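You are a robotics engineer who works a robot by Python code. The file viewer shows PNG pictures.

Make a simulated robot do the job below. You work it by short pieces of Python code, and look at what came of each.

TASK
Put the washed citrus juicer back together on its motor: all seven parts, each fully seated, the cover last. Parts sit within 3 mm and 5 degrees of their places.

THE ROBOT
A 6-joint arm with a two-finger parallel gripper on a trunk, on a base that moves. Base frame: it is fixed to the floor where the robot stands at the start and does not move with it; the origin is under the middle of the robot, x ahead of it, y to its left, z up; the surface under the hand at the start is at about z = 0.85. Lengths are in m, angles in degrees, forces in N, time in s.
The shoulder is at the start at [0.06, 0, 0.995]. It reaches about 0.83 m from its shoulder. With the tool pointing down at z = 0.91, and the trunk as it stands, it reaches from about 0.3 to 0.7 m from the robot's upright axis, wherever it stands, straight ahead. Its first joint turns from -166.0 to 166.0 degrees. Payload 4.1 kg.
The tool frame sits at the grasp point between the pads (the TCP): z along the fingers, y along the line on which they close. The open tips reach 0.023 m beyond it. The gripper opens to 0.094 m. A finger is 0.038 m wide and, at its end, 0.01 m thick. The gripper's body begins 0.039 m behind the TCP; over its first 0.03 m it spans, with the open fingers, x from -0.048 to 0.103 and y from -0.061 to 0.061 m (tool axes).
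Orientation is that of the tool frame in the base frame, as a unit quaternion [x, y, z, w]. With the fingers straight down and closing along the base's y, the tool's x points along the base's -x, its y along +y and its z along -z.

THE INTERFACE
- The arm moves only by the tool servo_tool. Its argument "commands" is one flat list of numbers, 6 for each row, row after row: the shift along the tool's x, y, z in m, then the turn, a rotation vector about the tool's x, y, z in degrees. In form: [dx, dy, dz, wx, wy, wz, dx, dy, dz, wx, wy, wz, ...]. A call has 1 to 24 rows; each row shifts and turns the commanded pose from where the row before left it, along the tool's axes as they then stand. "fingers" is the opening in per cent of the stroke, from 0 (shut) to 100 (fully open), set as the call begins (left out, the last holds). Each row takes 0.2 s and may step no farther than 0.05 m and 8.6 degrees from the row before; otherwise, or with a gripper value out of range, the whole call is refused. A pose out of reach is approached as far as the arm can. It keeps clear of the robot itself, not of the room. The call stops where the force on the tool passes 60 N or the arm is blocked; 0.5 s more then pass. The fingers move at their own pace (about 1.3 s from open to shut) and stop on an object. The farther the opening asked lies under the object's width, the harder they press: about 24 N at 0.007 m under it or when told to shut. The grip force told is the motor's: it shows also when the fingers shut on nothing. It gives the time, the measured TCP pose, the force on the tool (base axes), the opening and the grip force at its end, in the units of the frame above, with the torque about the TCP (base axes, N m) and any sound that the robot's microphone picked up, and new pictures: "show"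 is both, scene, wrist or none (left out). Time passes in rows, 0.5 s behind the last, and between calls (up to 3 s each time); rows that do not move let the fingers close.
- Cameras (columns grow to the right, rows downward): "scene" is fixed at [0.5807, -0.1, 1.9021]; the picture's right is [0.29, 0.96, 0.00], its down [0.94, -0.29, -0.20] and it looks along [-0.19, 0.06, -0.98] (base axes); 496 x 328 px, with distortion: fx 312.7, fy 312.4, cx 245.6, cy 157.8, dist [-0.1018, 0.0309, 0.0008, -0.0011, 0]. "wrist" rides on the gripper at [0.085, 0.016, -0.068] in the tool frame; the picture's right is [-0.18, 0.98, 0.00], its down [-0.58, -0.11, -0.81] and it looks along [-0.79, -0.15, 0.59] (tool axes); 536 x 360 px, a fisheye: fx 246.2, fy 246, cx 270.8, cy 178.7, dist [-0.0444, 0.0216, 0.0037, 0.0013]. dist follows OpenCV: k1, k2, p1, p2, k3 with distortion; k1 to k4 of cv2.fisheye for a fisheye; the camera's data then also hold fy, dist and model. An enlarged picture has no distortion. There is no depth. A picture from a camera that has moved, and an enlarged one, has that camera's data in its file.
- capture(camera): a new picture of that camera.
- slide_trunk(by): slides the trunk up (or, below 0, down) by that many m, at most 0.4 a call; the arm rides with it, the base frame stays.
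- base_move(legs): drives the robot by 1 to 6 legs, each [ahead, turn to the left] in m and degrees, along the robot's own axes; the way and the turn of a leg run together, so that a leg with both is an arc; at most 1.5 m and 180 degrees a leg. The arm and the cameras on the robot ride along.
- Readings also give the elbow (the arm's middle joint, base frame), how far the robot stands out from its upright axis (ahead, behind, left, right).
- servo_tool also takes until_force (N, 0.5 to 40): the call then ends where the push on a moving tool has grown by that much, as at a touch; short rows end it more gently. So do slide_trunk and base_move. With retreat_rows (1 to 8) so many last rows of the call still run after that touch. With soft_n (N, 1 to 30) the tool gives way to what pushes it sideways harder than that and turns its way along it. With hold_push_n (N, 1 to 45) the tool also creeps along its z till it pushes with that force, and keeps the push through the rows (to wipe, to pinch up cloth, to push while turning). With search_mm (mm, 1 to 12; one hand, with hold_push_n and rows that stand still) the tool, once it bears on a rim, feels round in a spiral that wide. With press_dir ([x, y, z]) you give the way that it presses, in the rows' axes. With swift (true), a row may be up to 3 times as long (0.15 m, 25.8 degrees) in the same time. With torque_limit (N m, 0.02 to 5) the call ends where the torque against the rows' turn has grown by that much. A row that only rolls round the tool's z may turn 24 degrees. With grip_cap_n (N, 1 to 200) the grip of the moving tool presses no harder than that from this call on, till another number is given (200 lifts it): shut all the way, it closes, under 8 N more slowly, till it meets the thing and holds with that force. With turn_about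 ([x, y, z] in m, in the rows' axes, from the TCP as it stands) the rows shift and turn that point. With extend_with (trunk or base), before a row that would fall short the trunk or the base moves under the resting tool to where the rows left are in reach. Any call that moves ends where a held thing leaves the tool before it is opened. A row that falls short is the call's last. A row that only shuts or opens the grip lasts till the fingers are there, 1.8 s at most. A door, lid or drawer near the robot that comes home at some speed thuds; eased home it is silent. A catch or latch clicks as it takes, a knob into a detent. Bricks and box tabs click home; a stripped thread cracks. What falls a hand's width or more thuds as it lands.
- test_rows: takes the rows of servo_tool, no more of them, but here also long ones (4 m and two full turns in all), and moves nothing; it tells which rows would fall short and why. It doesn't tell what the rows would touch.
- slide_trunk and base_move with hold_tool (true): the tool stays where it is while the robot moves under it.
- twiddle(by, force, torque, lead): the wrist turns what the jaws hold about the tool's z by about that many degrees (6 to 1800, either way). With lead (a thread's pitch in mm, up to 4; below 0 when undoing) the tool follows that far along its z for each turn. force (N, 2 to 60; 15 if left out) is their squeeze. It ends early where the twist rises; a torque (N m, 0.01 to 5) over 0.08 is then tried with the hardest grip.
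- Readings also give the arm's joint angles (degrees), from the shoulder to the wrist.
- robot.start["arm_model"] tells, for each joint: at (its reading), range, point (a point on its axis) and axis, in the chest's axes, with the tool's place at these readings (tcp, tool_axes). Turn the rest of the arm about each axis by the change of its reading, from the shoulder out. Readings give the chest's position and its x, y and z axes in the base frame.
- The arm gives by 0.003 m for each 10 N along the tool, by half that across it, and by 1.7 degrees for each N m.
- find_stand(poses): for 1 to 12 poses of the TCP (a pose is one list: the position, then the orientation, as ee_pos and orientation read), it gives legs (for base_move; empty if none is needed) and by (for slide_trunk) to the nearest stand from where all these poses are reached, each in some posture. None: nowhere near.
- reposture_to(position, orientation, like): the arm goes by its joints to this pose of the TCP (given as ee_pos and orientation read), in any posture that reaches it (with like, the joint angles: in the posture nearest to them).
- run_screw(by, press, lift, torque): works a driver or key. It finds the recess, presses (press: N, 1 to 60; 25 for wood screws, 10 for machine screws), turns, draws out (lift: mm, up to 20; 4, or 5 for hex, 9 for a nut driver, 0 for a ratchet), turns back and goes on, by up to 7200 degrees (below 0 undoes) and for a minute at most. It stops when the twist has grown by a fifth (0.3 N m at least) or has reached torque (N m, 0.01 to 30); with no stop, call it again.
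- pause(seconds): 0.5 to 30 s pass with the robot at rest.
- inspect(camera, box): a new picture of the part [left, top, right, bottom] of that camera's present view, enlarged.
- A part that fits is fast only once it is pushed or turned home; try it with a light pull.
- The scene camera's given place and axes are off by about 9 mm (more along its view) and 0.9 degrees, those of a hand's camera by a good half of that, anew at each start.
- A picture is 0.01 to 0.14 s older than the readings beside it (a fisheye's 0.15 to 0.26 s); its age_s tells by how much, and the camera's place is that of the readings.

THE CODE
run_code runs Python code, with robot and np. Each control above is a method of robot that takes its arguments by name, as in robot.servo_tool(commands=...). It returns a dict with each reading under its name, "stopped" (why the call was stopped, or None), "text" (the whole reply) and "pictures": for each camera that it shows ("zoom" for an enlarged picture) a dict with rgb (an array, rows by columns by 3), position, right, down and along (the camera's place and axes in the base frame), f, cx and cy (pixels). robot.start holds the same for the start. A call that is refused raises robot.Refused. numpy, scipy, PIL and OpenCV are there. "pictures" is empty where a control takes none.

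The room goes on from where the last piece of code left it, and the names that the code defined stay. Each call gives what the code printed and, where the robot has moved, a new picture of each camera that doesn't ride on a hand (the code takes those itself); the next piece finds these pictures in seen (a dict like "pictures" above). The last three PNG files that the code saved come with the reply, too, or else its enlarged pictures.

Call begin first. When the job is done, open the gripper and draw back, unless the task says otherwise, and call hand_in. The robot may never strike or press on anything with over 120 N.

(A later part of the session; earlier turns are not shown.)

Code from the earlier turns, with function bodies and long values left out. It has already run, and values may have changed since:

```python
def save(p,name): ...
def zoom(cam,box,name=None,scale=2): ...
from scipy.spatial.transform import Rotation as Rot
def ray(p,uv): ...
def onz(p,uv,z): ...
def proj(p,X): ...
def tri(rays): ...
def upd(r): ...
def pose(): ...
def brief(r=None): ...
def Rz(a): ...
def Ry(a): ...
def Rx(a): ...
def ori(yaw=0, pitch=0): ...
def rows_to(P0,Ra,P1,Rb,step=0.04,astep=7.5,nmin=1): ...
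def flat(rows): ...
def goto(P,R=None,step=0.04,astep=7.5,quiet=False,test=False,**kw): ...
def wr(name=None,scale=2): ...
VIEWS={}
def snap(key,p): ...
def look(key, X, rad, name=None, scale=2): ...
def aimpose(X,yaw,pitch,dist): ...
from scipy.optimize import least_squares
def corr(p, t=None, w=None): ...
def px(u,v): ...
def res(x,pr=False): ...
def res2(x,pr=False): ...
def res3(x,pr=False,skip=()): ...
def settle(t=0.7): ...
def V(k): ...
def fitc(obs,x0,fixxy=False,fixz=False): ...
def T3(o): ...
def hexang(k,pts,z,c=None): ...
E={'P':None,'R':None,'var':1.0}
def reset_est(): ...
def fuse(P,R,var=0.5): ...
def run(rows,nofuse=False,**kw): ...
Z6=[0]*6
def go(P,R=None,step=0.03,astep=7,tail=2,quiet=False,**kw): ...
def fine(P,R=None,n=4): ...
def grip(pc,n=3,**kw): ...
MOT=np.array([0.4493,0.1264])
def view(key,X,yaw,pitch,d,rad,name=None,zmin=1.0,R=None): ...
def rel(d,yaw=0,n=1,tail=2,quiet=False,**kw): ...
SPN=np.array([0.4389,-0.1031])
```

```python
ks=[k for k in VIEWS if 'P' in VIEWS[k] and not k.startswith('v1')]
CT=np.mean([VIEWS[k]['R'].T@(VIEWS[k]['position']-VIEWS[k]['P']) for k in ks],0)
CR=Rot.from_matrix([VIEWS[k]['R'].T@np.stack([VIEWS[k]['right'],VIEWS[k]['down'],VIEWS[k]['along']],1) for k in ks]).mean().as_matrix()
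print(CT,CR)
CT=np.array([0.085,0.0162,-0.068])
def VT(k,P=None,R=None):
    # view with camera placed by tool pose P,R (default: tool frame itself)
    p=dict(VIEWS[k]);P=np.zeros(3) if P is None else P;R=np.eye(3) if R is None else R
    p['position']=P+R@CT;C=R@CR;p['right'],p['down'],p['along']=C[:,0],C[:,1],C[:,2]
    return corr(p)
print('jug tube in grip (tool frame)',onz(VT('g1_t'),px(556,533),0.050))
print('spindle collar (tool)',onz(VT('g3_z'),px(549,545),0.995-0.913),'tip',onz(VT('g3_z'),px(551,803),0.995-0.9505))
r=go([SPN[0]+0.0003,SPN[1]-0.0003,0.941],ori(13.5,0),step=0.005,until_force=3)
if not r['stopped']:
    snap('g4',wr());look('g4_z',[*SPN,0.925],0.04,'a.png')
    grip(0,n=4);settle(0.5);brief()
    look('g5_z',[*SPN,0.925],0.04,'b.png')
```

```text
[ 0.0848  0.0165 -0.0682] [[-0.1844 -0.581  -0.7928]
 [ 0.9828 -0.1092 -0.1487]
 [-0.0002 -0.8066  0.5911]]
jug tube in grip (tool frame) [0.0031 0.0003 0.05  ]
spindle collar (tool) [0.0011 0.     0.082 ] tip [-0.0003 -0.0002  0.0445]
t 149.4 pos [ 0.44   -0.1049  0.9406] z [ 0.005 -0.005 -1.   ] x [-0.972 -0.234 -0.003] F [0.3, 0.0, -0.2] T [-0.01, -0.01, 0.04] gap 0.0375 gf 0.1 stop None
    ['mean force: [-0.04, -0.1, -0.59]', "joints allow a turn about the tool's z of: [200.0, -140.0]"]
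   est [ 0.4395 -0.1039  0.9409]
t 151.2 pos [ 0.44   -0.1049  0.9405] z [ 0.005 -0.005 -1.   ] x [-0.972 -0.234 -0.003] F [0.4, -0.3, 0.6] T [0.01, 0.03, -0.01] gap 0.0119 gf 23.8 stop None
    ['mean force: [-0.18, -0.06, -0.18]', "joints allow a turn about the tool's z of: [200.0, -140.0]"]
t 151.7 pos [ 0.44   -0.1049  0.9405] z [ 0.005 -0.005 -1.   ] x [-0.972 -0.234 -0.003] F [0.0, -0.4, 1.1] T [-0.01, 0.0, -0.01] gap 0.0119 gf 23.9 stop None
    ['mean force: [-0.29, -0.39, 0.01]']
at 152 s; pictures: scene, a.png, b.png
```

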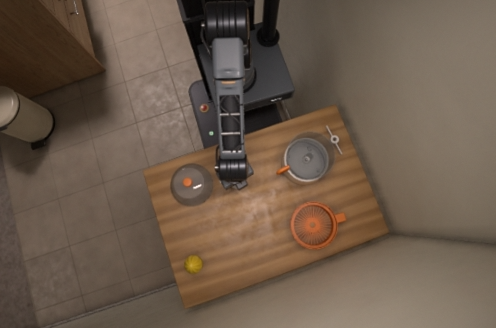

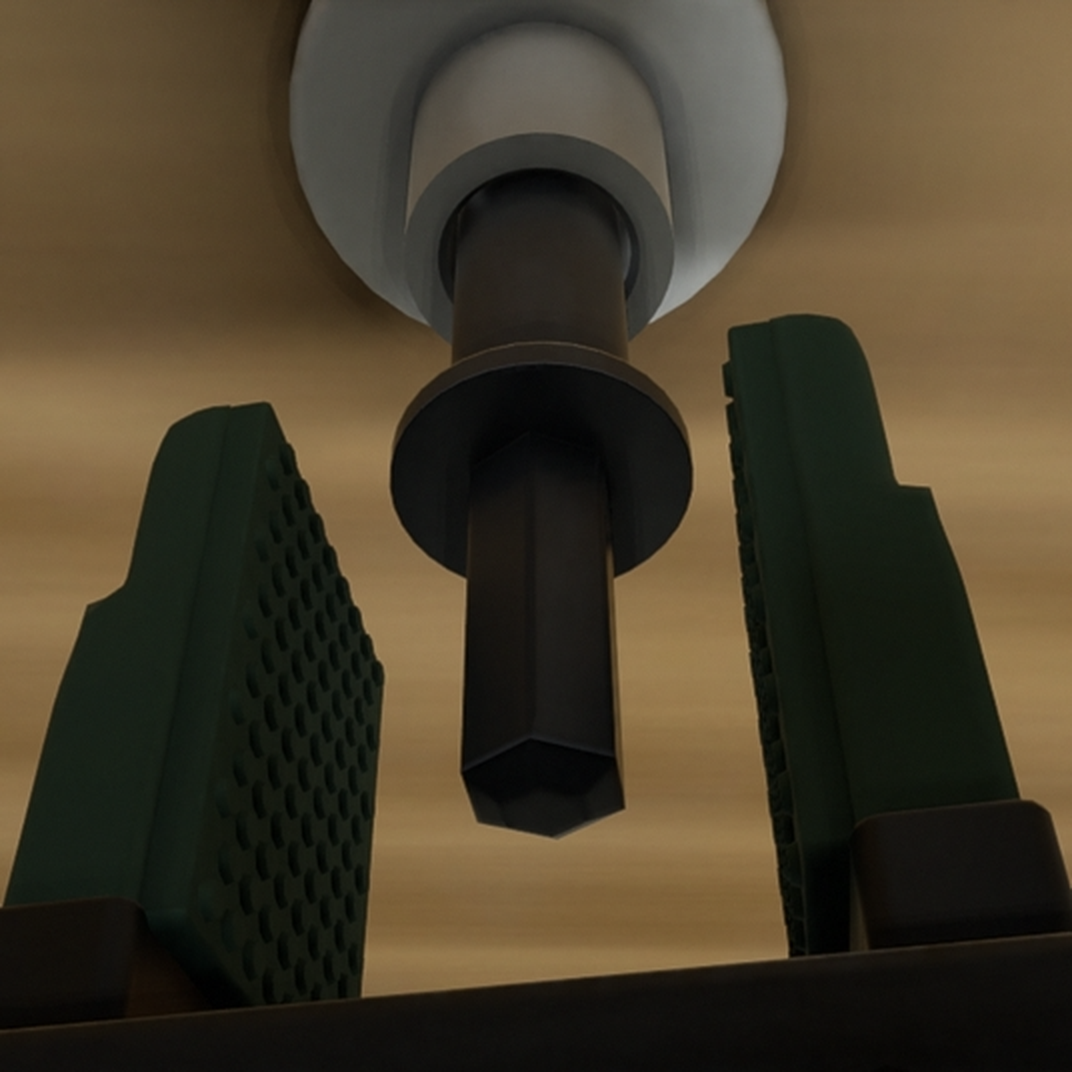

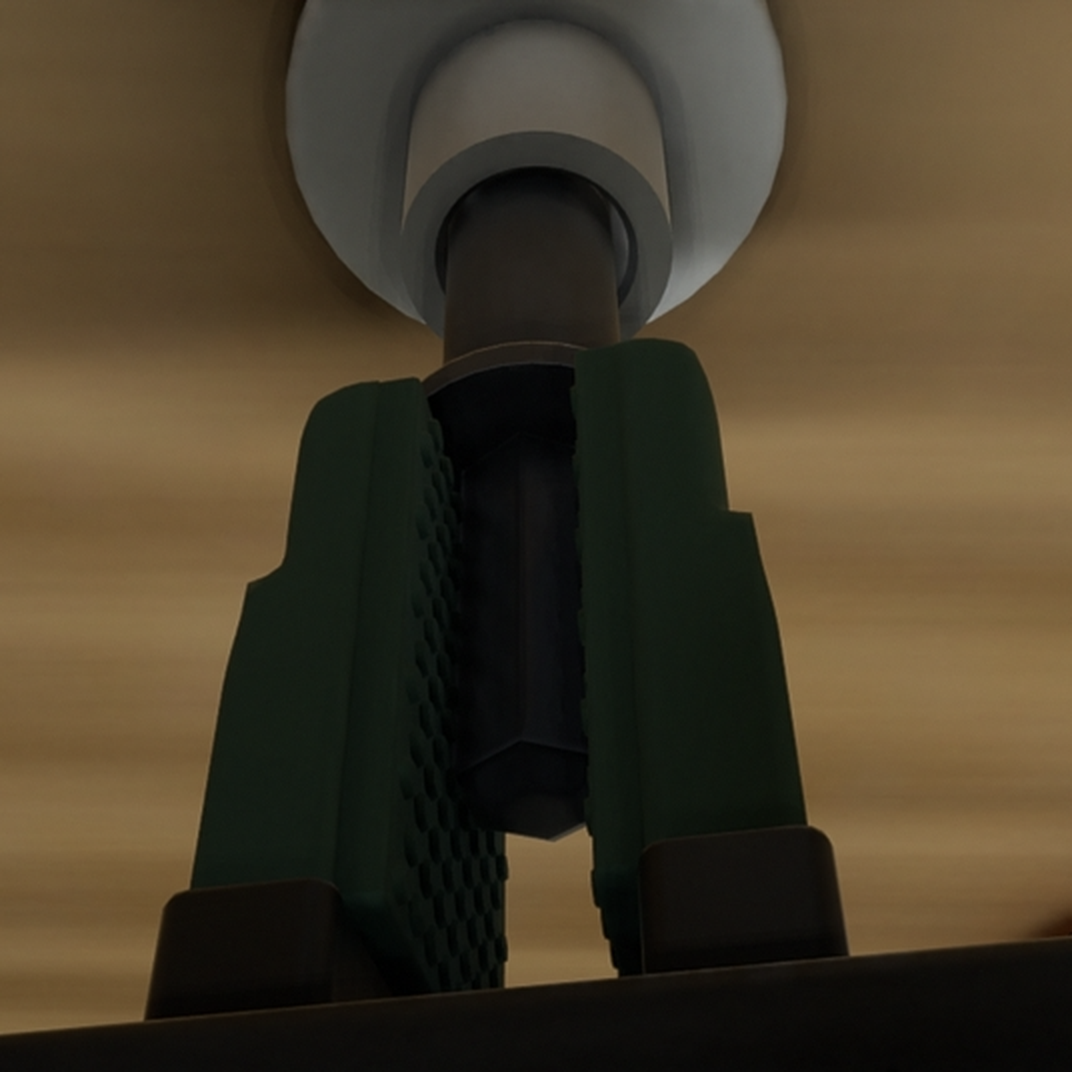

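```python
ZS=0.9406
rel([0,0,0.04],n=10,until_force=5)
rel([0,0,0.04],n=4)
settle(0.5);snap('g6',wr('a.png'))
P,R=pose();look('g6_z',P+[0,0,-0.06],0.045,'b.png')
```

```text
t 154.3 pos [ 0.4397 -0.1035  0.9807] z [ 0.007 -0.005 -1.   ] x [-0.972 -0.234 -0.005] F [0.5, -0.3, -1.2] T [0.0, 0.0, 0.0] gap 0.0119 gf 23.9 stop None
    ['mean force: [-0.01, 0.08, -0.26]', "joints allow a turn about the tool's z of: [200.0, -140.0]"]
t 155.7 pos [ 0.4376 -0.1047  1.0206] z [ 0.007 -0.005 -1.   ] x [-0.972 -0.234 -0.005] F [-0.6, 0.2, -1.0] T [0.04, -0.02, 0.02] gap 0.0119 gf 24.3 stop None
    ['mean force: [-0.19, -0.19, -0.11]', "joints allow a turn about the tool's z of: [200.0, -140.0]"]
at 156 s; pictures: scene, a.png, b.png
```

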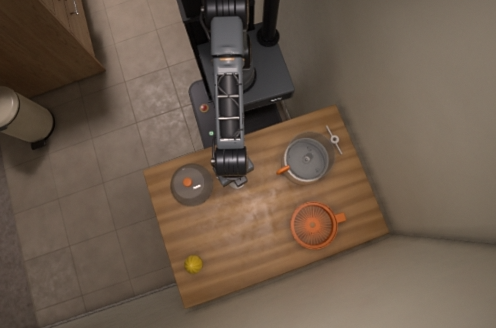

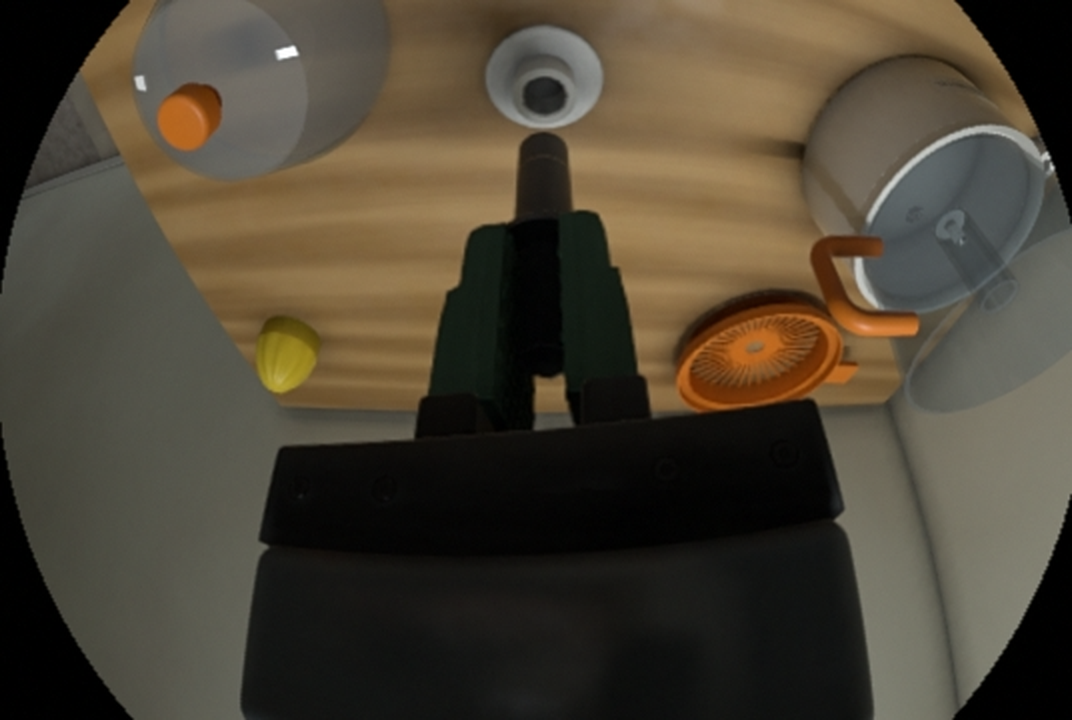

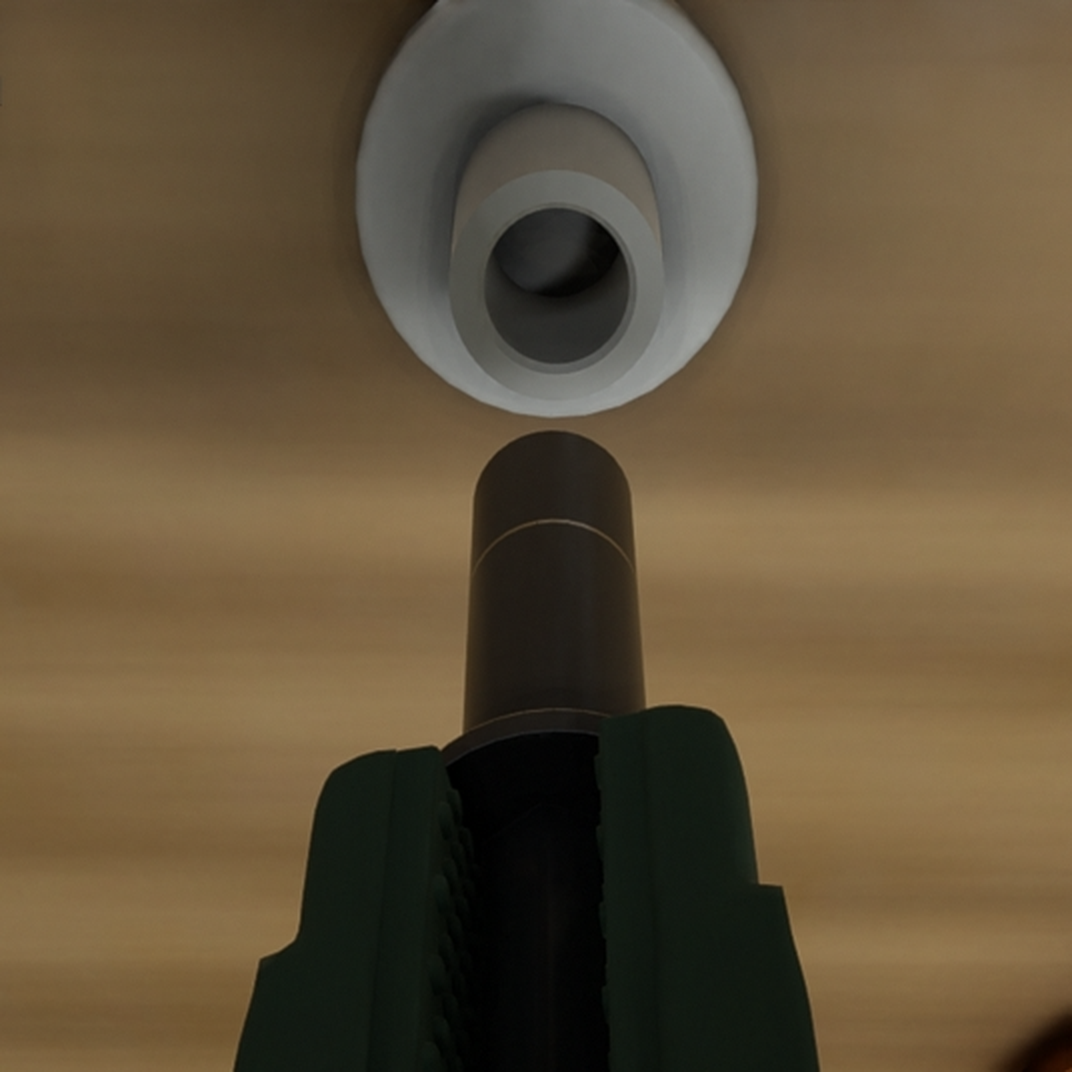

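```python
def fitq(q,pts,x0,free):
    x0=np.array(x0,float)
    def f(x):
        y=x0.copy();y[free]=x
        return [(np.hypot(*(onz(q,px(*uv),y[2])[:2]-y[:2]))-y[3])*1000 for uv in pts]
    s=least_squares(f,x0[free],x_scale=0.001);y=x0.copy();y[free]=s.x;return y,np.sqrt(np.mean(s.fun**2)).round(2)
print('foot',fitq(VT('g6_z'),[(474,505),(490,461),(553,431),(615,459),(631,500)],[0,0,0.0866,0.009],[0,1,3]))
print('collar',fitq(VT('g4_z'),[(390,478),(541,363),(693,470),(465,577),(620,575)],[0,0,0.0276,0.0144],[0,1,3]))
MOT=np.array([0.4497,0.1268])
go([*E['P'][:2],1.11],step=0.02)
go([*MOT,1.11],ori(3.3,0),step=0.025)
fine([MOT[0]+0.001,MOT[1],1.068],ori(3.3,0))
settle(0.5);snap('g7',wr('a.png'))
look('g7_z',[*MOT,0.965],0.045,'b.png')
```

```text
foot (array([ 0.0013, -0.0002,  0.0866,  0.009 ]), np.float64(0.03))
collar (array([0.0012, 0.0011, 0.0276, 0.0142]), np.float64(0.05))
t 157.7 pos [ 0.44   -0.1045  1.1113] z [ 0.007 -0.005 -1.   ] x [-0.972 -0.234 -0.005] F [-0.4, 1.0, -0.2] T [-0.01, -0.05, 0.02] gap 0.0119 gf 24.3 stop None
    ['mean force: [0.06, 0.1, -0.14]', "joints allow a turn about the tool's z of: [200.0, -140.0]"]
   est [ 0.4394 -0.1043  1.1106]
t 160.3 pos [0.4503 0.1284 1.1097] z [-0.004  0.002 -1.   ] x [-0.999 -0.052  0.004] F [-0.4, -0.2, -1.0] T [0.0, -0.01, -0.02] gap 0.0119 gf 24.0 stop None
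    ['mean force: [0.11, 0.83, -0.37]', "joints allow a turn about the tool's z of: [150.0, -180.0]"]
   est [0.4501 0.1278 1.1098]
t 163.1 pos [0.4511 0.1258 1.0688] z [-0.006 -0.006 -1.   ] x [-0.998 -0.06   0.006] F [0.0, 0.8, -0.3] T [0.02, 0.02, 0.02] gap 0.0119 gf 23.2 stop None
    ["joints allow a turn about the tool's z of: [150.0, -180.0]"]
   est [0.4507 0.1268 1.068 ]
at 164 s; pictures: scene, a.png, b.png
```

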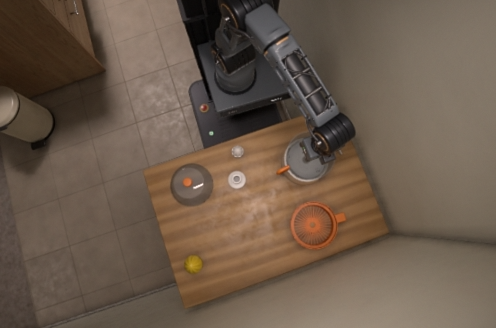

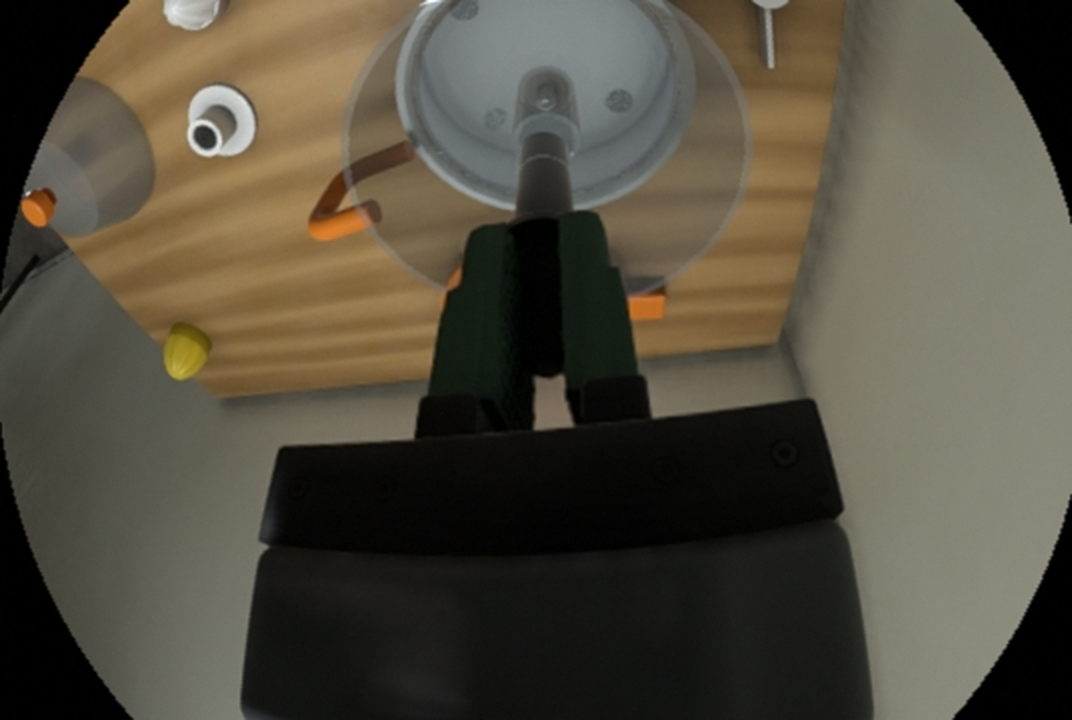

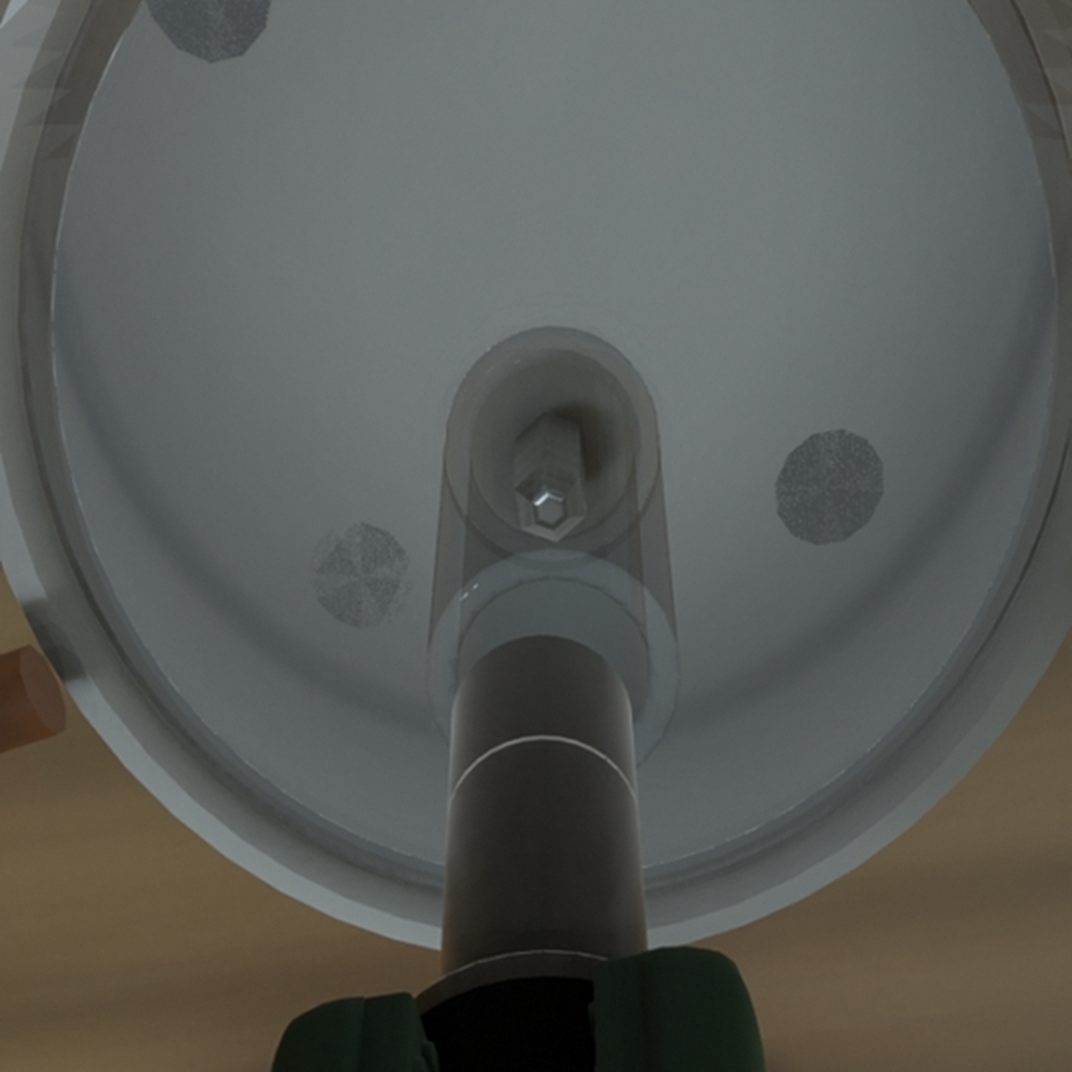

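```python
q=VT('g7_z')
print('foot',fitq(q,[(451,725),(470,665),(543,635),(612,662),(634,715)],[0,0,0.0866,0.009],[0,1,3]))
pts=[(427,680),(465,586),(553,549),(645,588),(680,675),(650,755)]
print('tube top',fitq(q,pts,[0,0,1.068-0.9718,0.0139],[0,1,3]),fitq(q,pts,[0,0,1.068-0.9718,0.0139],[0,1,2]))
print('stub',onz(q,px(549,511),1.068-0.9322))
print('tube foot',fitq(q,[(445,440),(553,326),(661,440),(553,568)],[0,0,1.068-0.9185,0.0139],[0,1,3]))
print(E['R'])
```

```text
foot (array([ 0.0013, -0.0001,  0.0866,  0.0093]), np.float64(0.11))
tube top (array([0.0004, 0.0009, 0.0962, 0.0133]), np.float64(0.07)) (array([-0.0035,  0.0003,  0.1036,  0.0139]), np.float64(0.07))
stub [0.     0.0005 0.1358]
tube foot (array([0.0006, 0.0012, 0.1495, 0.0136]), np.float64(0.2))
[[-0.9983 -0.0576 -0.    ]
 [-0.0576  0.9983  0.    ]
 [-0.     -0.     -1.    ]]
at 164 s; pictures: none, as the robot has not moved
```

```python
rel([0.0007,0.0007,0],quiet=True)
r=rel([0,0,1.025-E['P'][2]],n=14,until_force=3)
if not r['stopped']:
    r=rel([0,0,0.999-E['P'][2]],n=16,until_force=5)
settle(0.7);brief()
look('g8_z',[*MOT,0.95],0.045,'b.png')
```

```text
t 167.8 pos [0.4517 0.1276 1.0245] z [-0.004 -0.008 -1.   ] x [-0.998 -0.058  0.004] F [0.0, -0.3, 0.6] T [-0.01, -0.02, 0.02] gap 0.0119 gf 24.1 stop None
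    ['mean force: [-0.02, -0.26, 0.15]', "joints allow a turn about the tool's z of: [150.0, -180.0]"]
t 171.5 pos [0.4505 0.1277 1.004 ] z [-0.004 -0.004 -1.   ] x [-0.998 -0.06   0.004] F [0.3, -0.6, 0.2] T [0.01, -0.02, 0.0] gap 0.0119 gf 24.2 stop stopped in row 16: the force on the tool changed by as much as was asked; the commanded pose now lies on the row's line, as far along as the tool got
    ["joints allow a turn about the tool's z of: [150.0, -180.0]", "stopped in row 16: the force on the tool changed by as much as was asked; the commanded pose now lies on the row's line, as far along as the tool got"]
t 172.2 pos [0.4505 0.1277 1.004 ] z [-0.006 -0.004 -1.   ] x [-0.998 -0.06   0.006] F [-0.4, 0.3, 0.3] T [-0.02, 0.0, -0.03] gap 0.0119 gf 24.7 stop None
    ['mean force: [-0.29, -0.13, 0.64]']
at 172 s; pictures: scene, b.png
```

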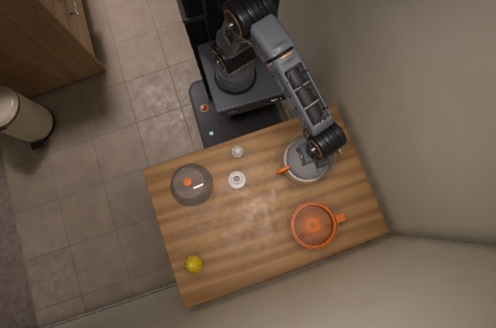

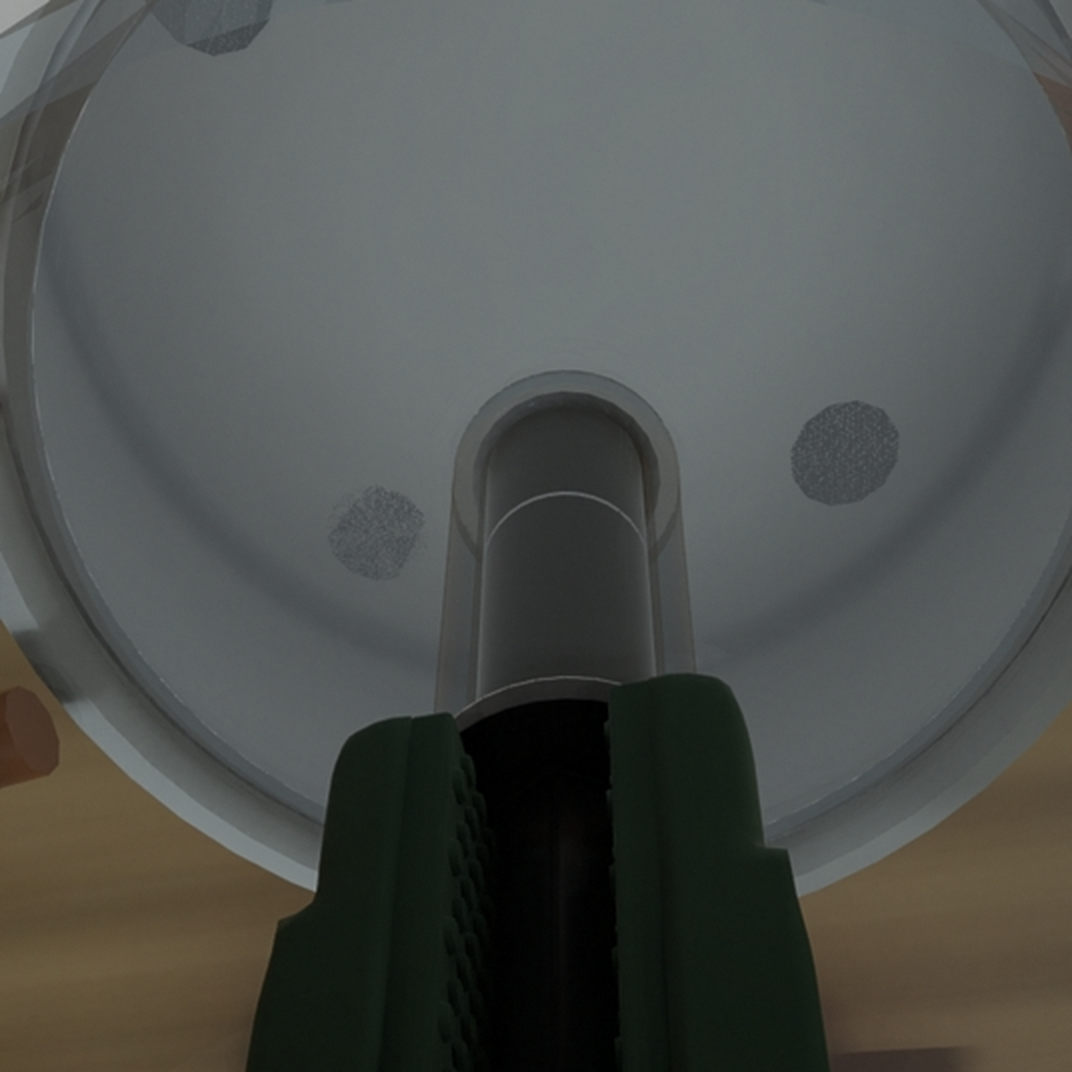

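```python
for i in range(4):
    r=rel([0,0,-0.0012],tail=3)
    if r['mean force'][2]>11: break
look('g9_z',[*MOT,0.95],0.045,'b.png')
```

```text
t 173.1 pos [0.4515 0.1278 1.0042] z [-0.006 -0.002 -1.   ] x [-0.998 -0.06   0.006] F [-2.1, 1.2, 2.7] T [0.03, -0.01, 0.01] gap 0.0119 gf 24.4 stop None
    ['mean force: [-1.01, -0.18, 2.4]', "joints allow a turn about the tool's z of: [150.0, -180.0]"]
t 174.0 pos [0.4514 0.1278 1.0042] z [-0.004 -0.002 -1.   ] x [-0.998 -0.06   0.004] F [-1.4, 0.2, 5.2] T [0.02, 0.0, -0.06] gap 0.0119 gf 23.4 stop None
    ['mean force: [-0.63, 0.28, 4.76]', "joints allow a turn about the tool's z of: [150.0, -180.0]"]
t 174.9 pos [0.4513 0.1278 1.0042] z [-0.002 -0.002 -1.   ] x [-0.998 -0.06   0.002] F [-1.0, -0.2, 6.4] T [0.01, 0.0, 0.03] gap 0.0119 gf 24.3 stop None
    ['mean force: [-0.97, -0.38, 7.25]', "joints allow a turn about the tool's z of: [150.0, -180.0]"]
t 175.8 pos [0.4513 0.1278 1.0042] z [-0.002 -0.002 -1.   ] x [-0.998 -0.06   0.002] F [-0.5, 0.0, 9.9] T [0.02, 0.03, 0.01] gap 0.0119 gf 24.2 stop None
    ['mean force: [-0.75, -0.59, 9.4]', "joints allow a turn about the tool's z of: [150.0, -180.0]"]
at 176 s; pictures: scene, b.png
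```

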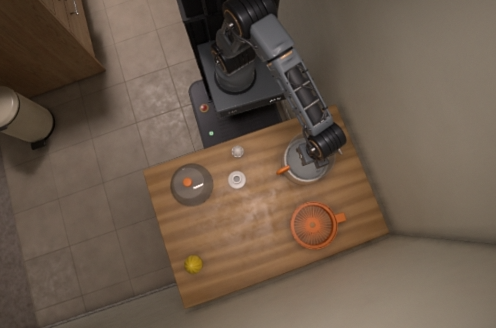

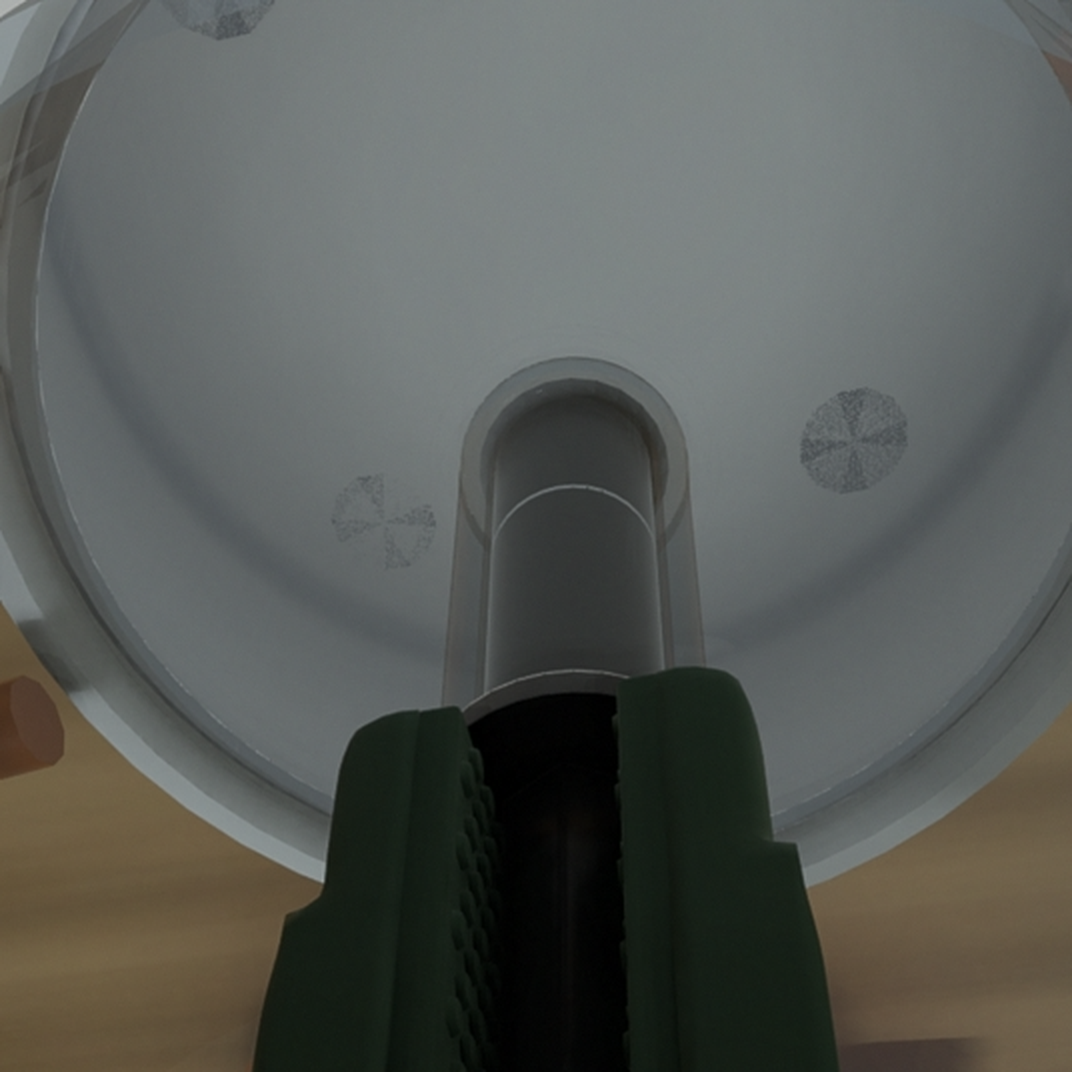

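```python
rel([0,0,0.0042],tail=3)
grip(40,n=4);reset_est()
go([*E['P'][:2],1.08],step=0.015)
grip(100)
view('a2',[*MOT,0.98],90,-25,0.27,0.06,'a.png',zmin=1.06)
view('a3',[*MOT,0.98],0,0,0.25,0.06,'b.png',zmin=1.07)
```

```text
t 176.7 pos [0.4514 0.1278 1.0042] z [-0.004 -0.002 -1.   ] x [-0.998 -0.06   0.004] F [0.6, -0.4, 2.7] T [0.01, -0.02, 0.02] gap 0.0119 gf 24.0 stop None
    ['mean force: [-0.12, -0.19, 2.35]', "joints allow a turn about the tool's z of: [150.0, -180.0]"]
t 178.3 pos [0.4513 0.1279 1.0037] z [-0.004 -0.004 -1.   ] x [-0.998 -0.06   0.004] F [0.2, 0.2, 0.0] T [-0.02, -0.01, 0.0] gap 0.0377 gf 0.1 stop None
    ['mean force: [0.19, -0.05, 0.68]', "joints allow a turn about the tool's z of: [150.0, -180.0]"]
t 180.0 pos [0.452  0.1272 1.0799] z [-0.004 -0.002 -1.   ] x [-0.998 -0.06   0.004] F [-0.1, -0.3, 0.7] T [-0.02, 0.0, -0.04] gap 0.0377 gf 0.1 stop None
    ['mean force: [-0.2, -0.1, 0.29]', "joints allow a turn about the tool's z of: [150.0, -180.0]"]
   est [0.4517 0.1275 1.0799]
t 181.6 pos [0.4524 0.1275 1.079 ] z [-0.004 -0.004 -1.   ] x [-0.998 -0.06   0.004] F [-0.2, -0.2, -0.5] T [0.0, 0.01, -0.03] gap 0.0939 gf 0.1 stop None
    ['mean force: [-0.17, 0.1, 0.03]', "joints allow a turn about the tool's z of: [150.0, -180.0]"]
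t 185.2 pos [ 0.4294 -0.0122  1.0591] z [ 0.004  0.423 -0.906] x [-0.005 -0.906 -0.423] F [0.3, -0.2, 0.0] T [-0.01, 0.0, 0.01] gap 0.0939 gf 0.1 stop None
    ['mean force: [-0.25, -0.17, 0.09]']
t 189.1 pos [0.3694 0.1402 1.0937] z [ 0.    -0.006 -1.   ] x [-1.    -0.004  0.   ] F [0.3, 0.7, -0.3] T [0.02, 0.01, 0.01] gap 0.0939 gf 0.0 stop None
    ['mean force: [0.01, 0.04, 0.24]']
at 189 s; pictures: scene, a.png, b.png
```

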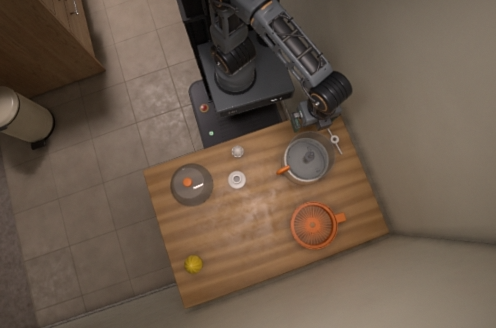

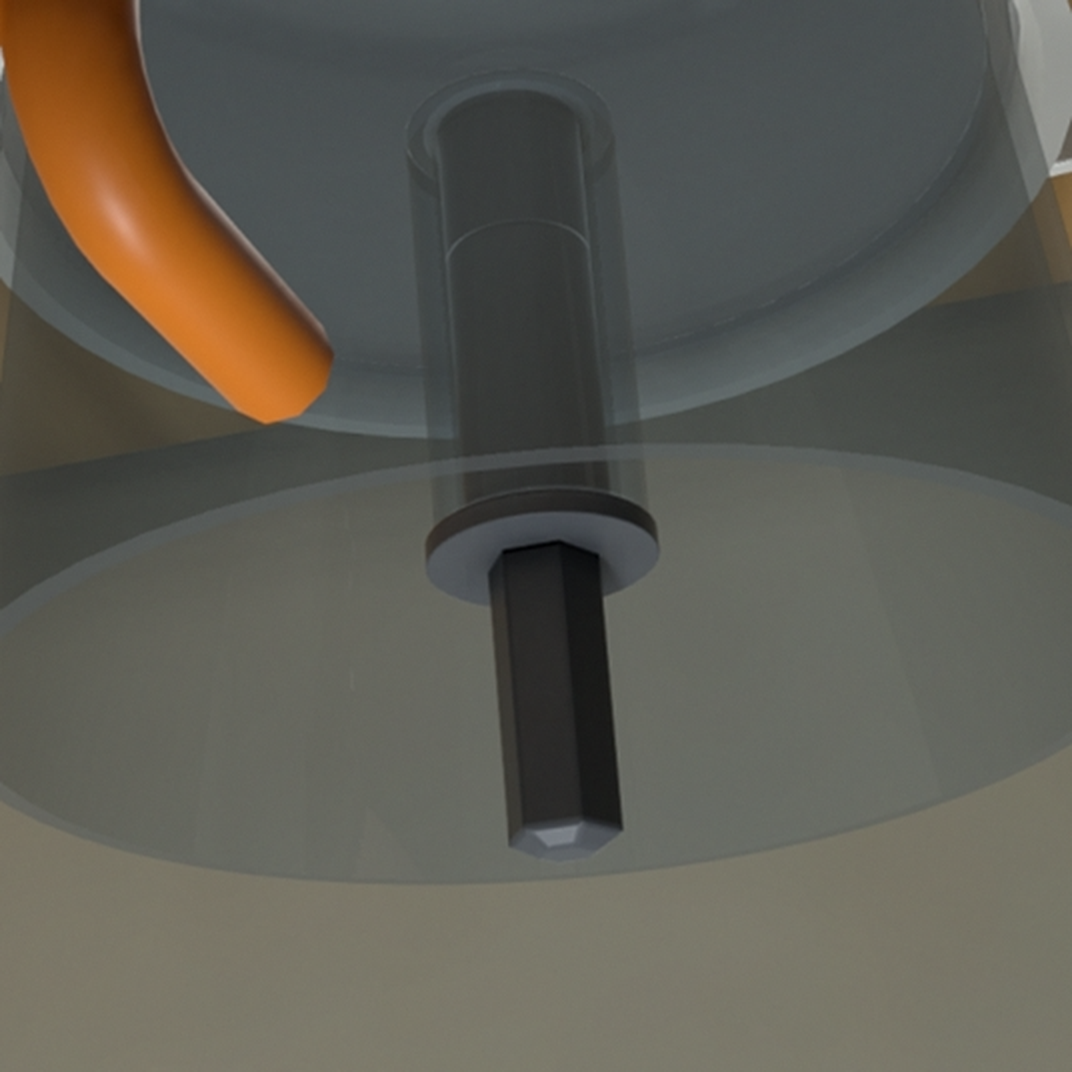

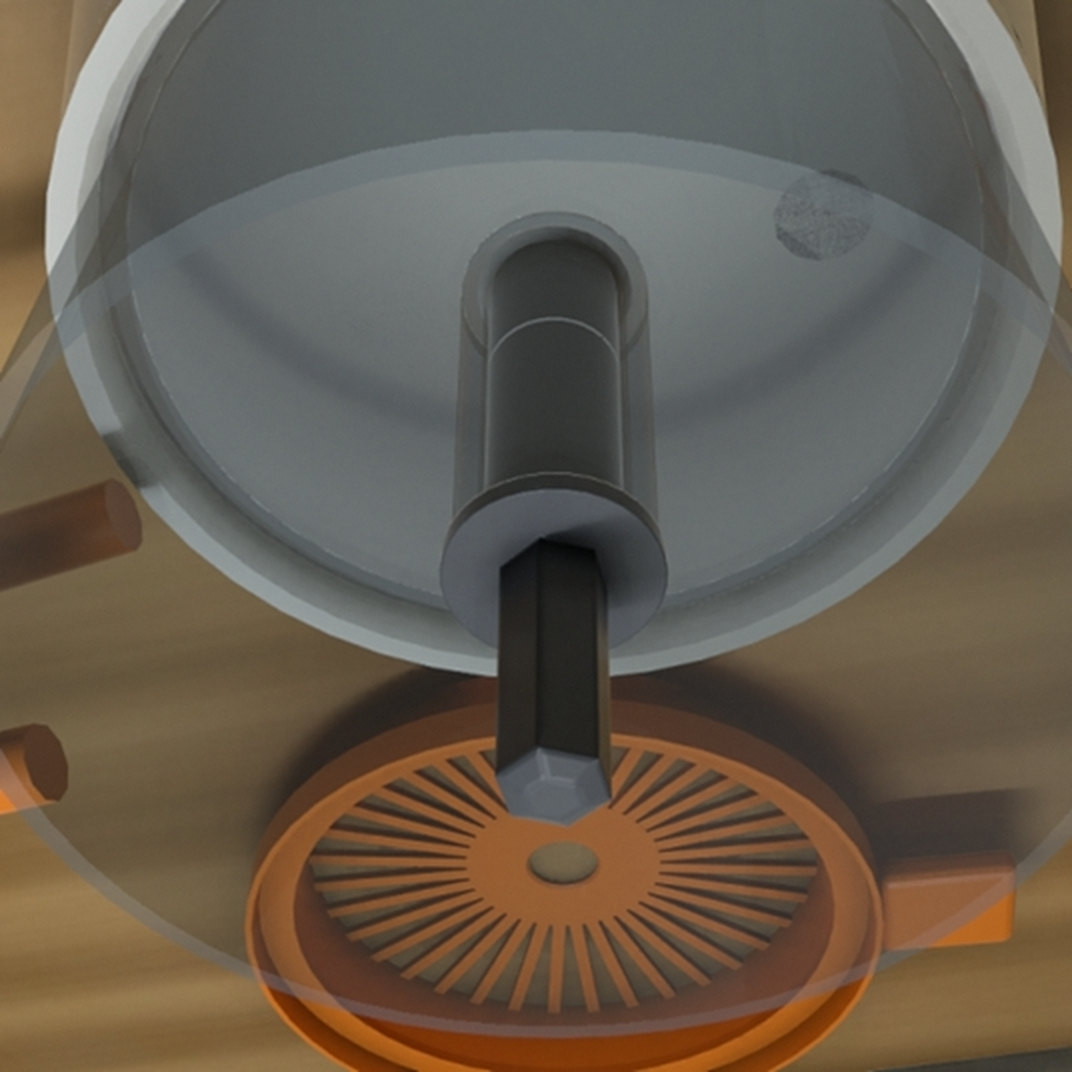

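```python
print('tip',T3({'a2':(562,851),'a3':(553,803)}),'collar',T3({'a2':(543,560),'a3':(554,575)}))
print(hexang('a3',[(497,776),(538,748),(597,758),(610,798),(568,826),(510,816)],1.0105))
go([0.42,0.13,1.11],quiet=True);go([0.56,0.14,1.11],quiet=True)
Xt=np.array([0.655,0.185,0.872])
view('t0',Xt,0,0,0.22,0.05,'a.png',zmin=1.0)
go([0.62,0.12,1.03],ori(40,0),quiet=True)
view('t1',Xt,100,0,0.21,0.05,'b.png',zmin=0.97)
```

```text
tip (array([0.4508, 0.1271, 1.0137]), array([0.66, 0.66])) collar (array([0.4504, 0.1272, 0.976 ]), array([0.46, 0.46]))
(array([0.4527, 0.1269]), 'corner angle mod 60: 4.6', array([3.3, 4.7, 5.4, 4.8, 4.5, 4.6]), array([6.87, 6.98, 7.16, 6.95, 7.13, 7.26]))
t 193.6 pos [0.5948 0.197  1.0015] z [ 0.002 -0.    -1.   ] x [-1.     0.002 -0.002] F [-0.6, 0.5, -0.2] T [0.03, 0.0, -0.02] gap 0.0939 gf 0.0 stop None
    ['mean force: [-0.08, -0.15, -0.02]']
t 198.2 pos [0.6544 0.1302 0.9709] z [ 0.006 -0.002 -1.   ] x [ 0.176 -0.984  0.003] F [-0.2, 0.0, 0.1] T [0.01, 0.0, 0.0] gap 0.0939 gf 0.1 stop None
    ['mean force: [-0.22, 0.26, 0.41]']
at 198 s; pictures: scene, a.png, b.png
```

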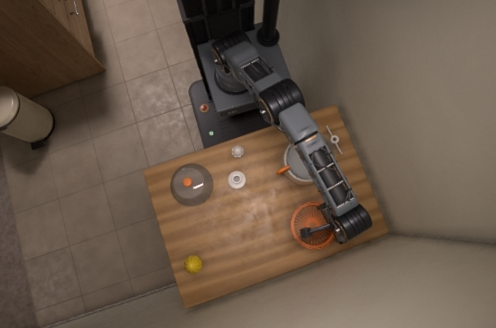

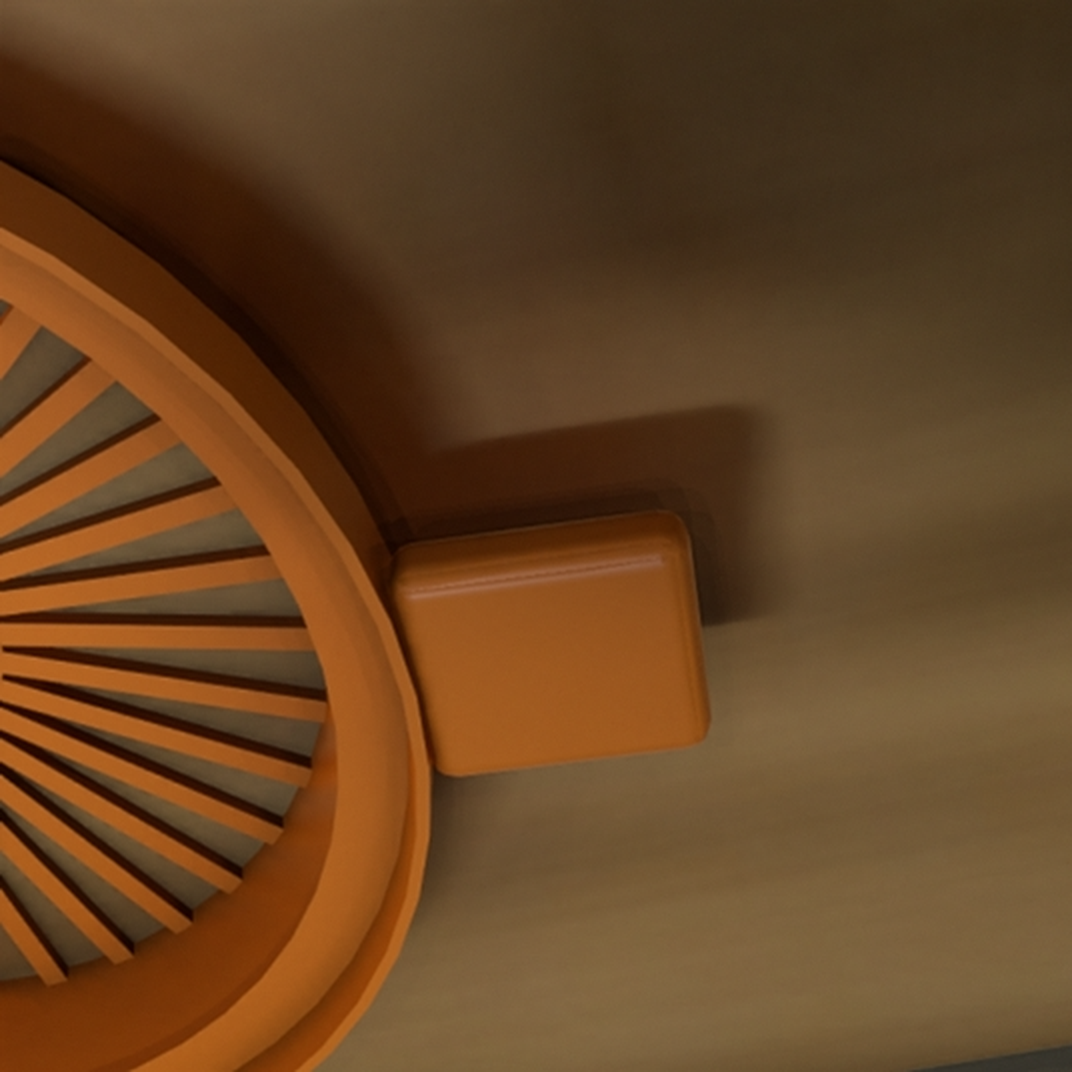

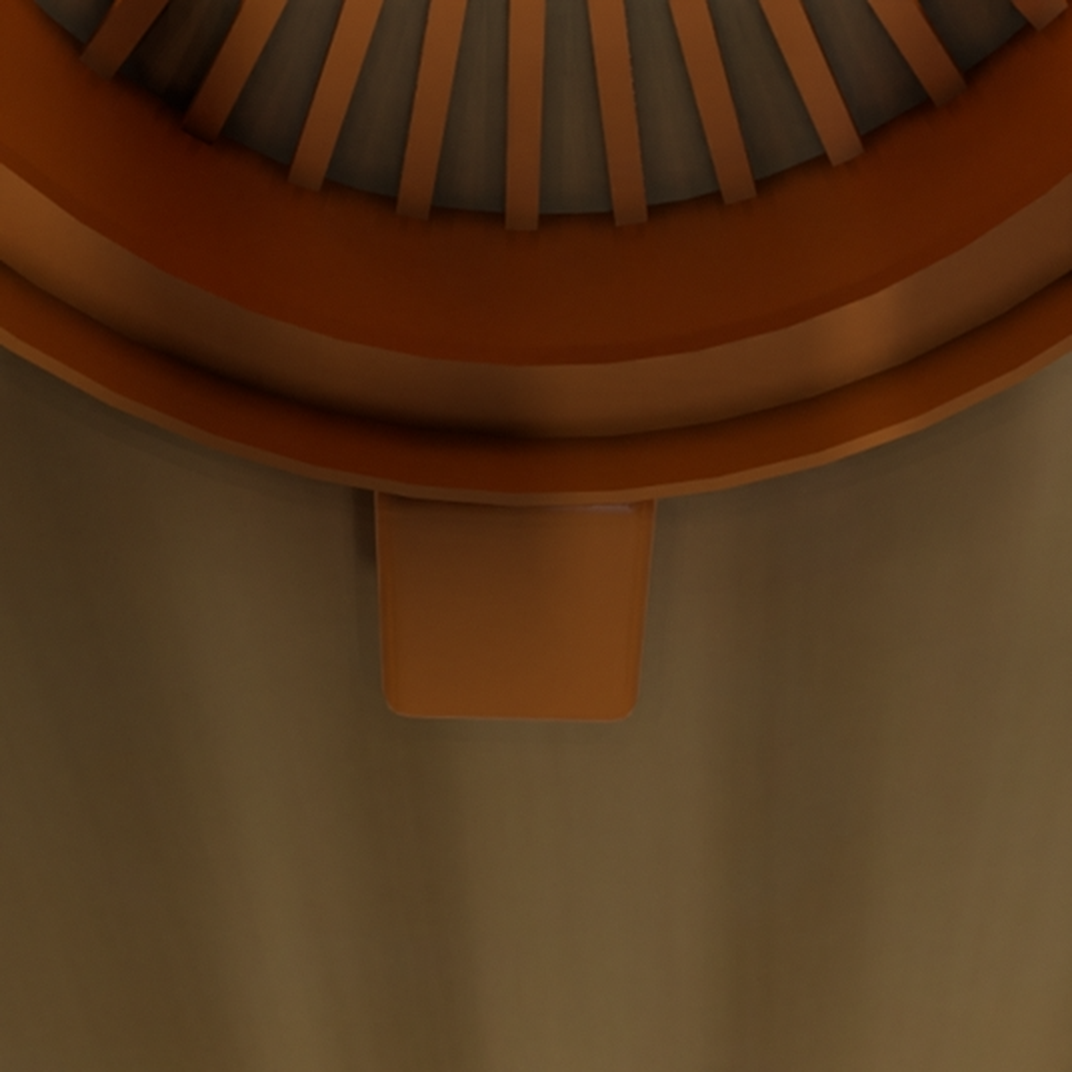

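```python
print(T3({'t0':(711,741),'t1':(387,716),'s2_str':(898,366)}))
print(T3({'t0':(688,553),'t1':(637,720)}))
for z in [0.873,0.876]:
    print(z,[onz(V('t0'),px(*uv),z) for uv in [(393,589),(688,553),(711,741),(439,779)]])
    print(z,[onz(V('t1'),px(*uv),z) for uv in [(374,492),(383,716),(637,721),(656,500)]])
print('lower edge',[onz(V('t0'),px(540,526),z) for z in (0.864,0.867,0.870)])
# wall corner line seen in a1: (39,695) to (15,1035)
q=V('a1');print('table corner',onz(q,px(38,693),0.848))
o,d=ray(q,px(15,1035));print([o+d*(x-o[0])/d[0] for x in (0.76,0.78,0.80)])
q=V('a2');
print(robot.test_rows(commands=flat(rows_to(E['P'],E['R'],np.array([0.655,0.19,1.0]),ori(0,0),0.1,20)+rows_to(np.array([0.655,0.19,1.0]),ori(0,0),np.array([0.655,0.19,0.885]),ori(-88,0),0.1,20)))['text'])
zoom('scene',[290,170,400,260],'a.png')
```

```text
(array([0.6729, 0.1987, 0.8747]), array([0.5 , 0.11, 0.5 ]))
(array([0.6465, 0.1994, 0.8757]), array([1.32, 1.32]))
0.873 [array([0.6485, 0.1688, 0.873 ]), array([0.6498, 0.1999, 0.873 ]), array([0.6748, 0.1989, 0.873 ]), array([0.6745, 0.1677, 0.873 ])]
0.873 [array([0.6726, 0.1701, 0.873 ]), array([0.6736, 0.2002, 0.873 ]), array([0.6454, 0.2009, 0.873 ]), array([0.6446, 0.171 , 0.873 ])]
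0.876 [array([0.6464, 0.1695, 0.876 ]), array([0.6477, 0.2001, 0.876 ]), array([0.6723, 0.1992, 0.876 ]), array([0.672 , 0.1684, 0.876 ])]
0.876 [array([0.6723, 0.1678, 0.876 ]), array([0.6733, 0.1974, 0.876 ]), array([0.6456, 0.198 , 0.876 ]), array([0.6447, 0.1687, 0.876 ])]
lower edge [array([0.65  , 0.1842, 0.864 ]), array([0.6479, 0.1846, 0.867 ]), array([0.6459, 0.185 , 0.87  ])]
table corner [0.7559 0.3353 0.848 ]
[array([0.76  , 0.3458, 1.0292]), array([0.78  , 0.3738, 1.0251]), array([0.8   , 0.4018, 1.0211])]
every row is in reach
at 198 s; pictures: scene, a.png
```

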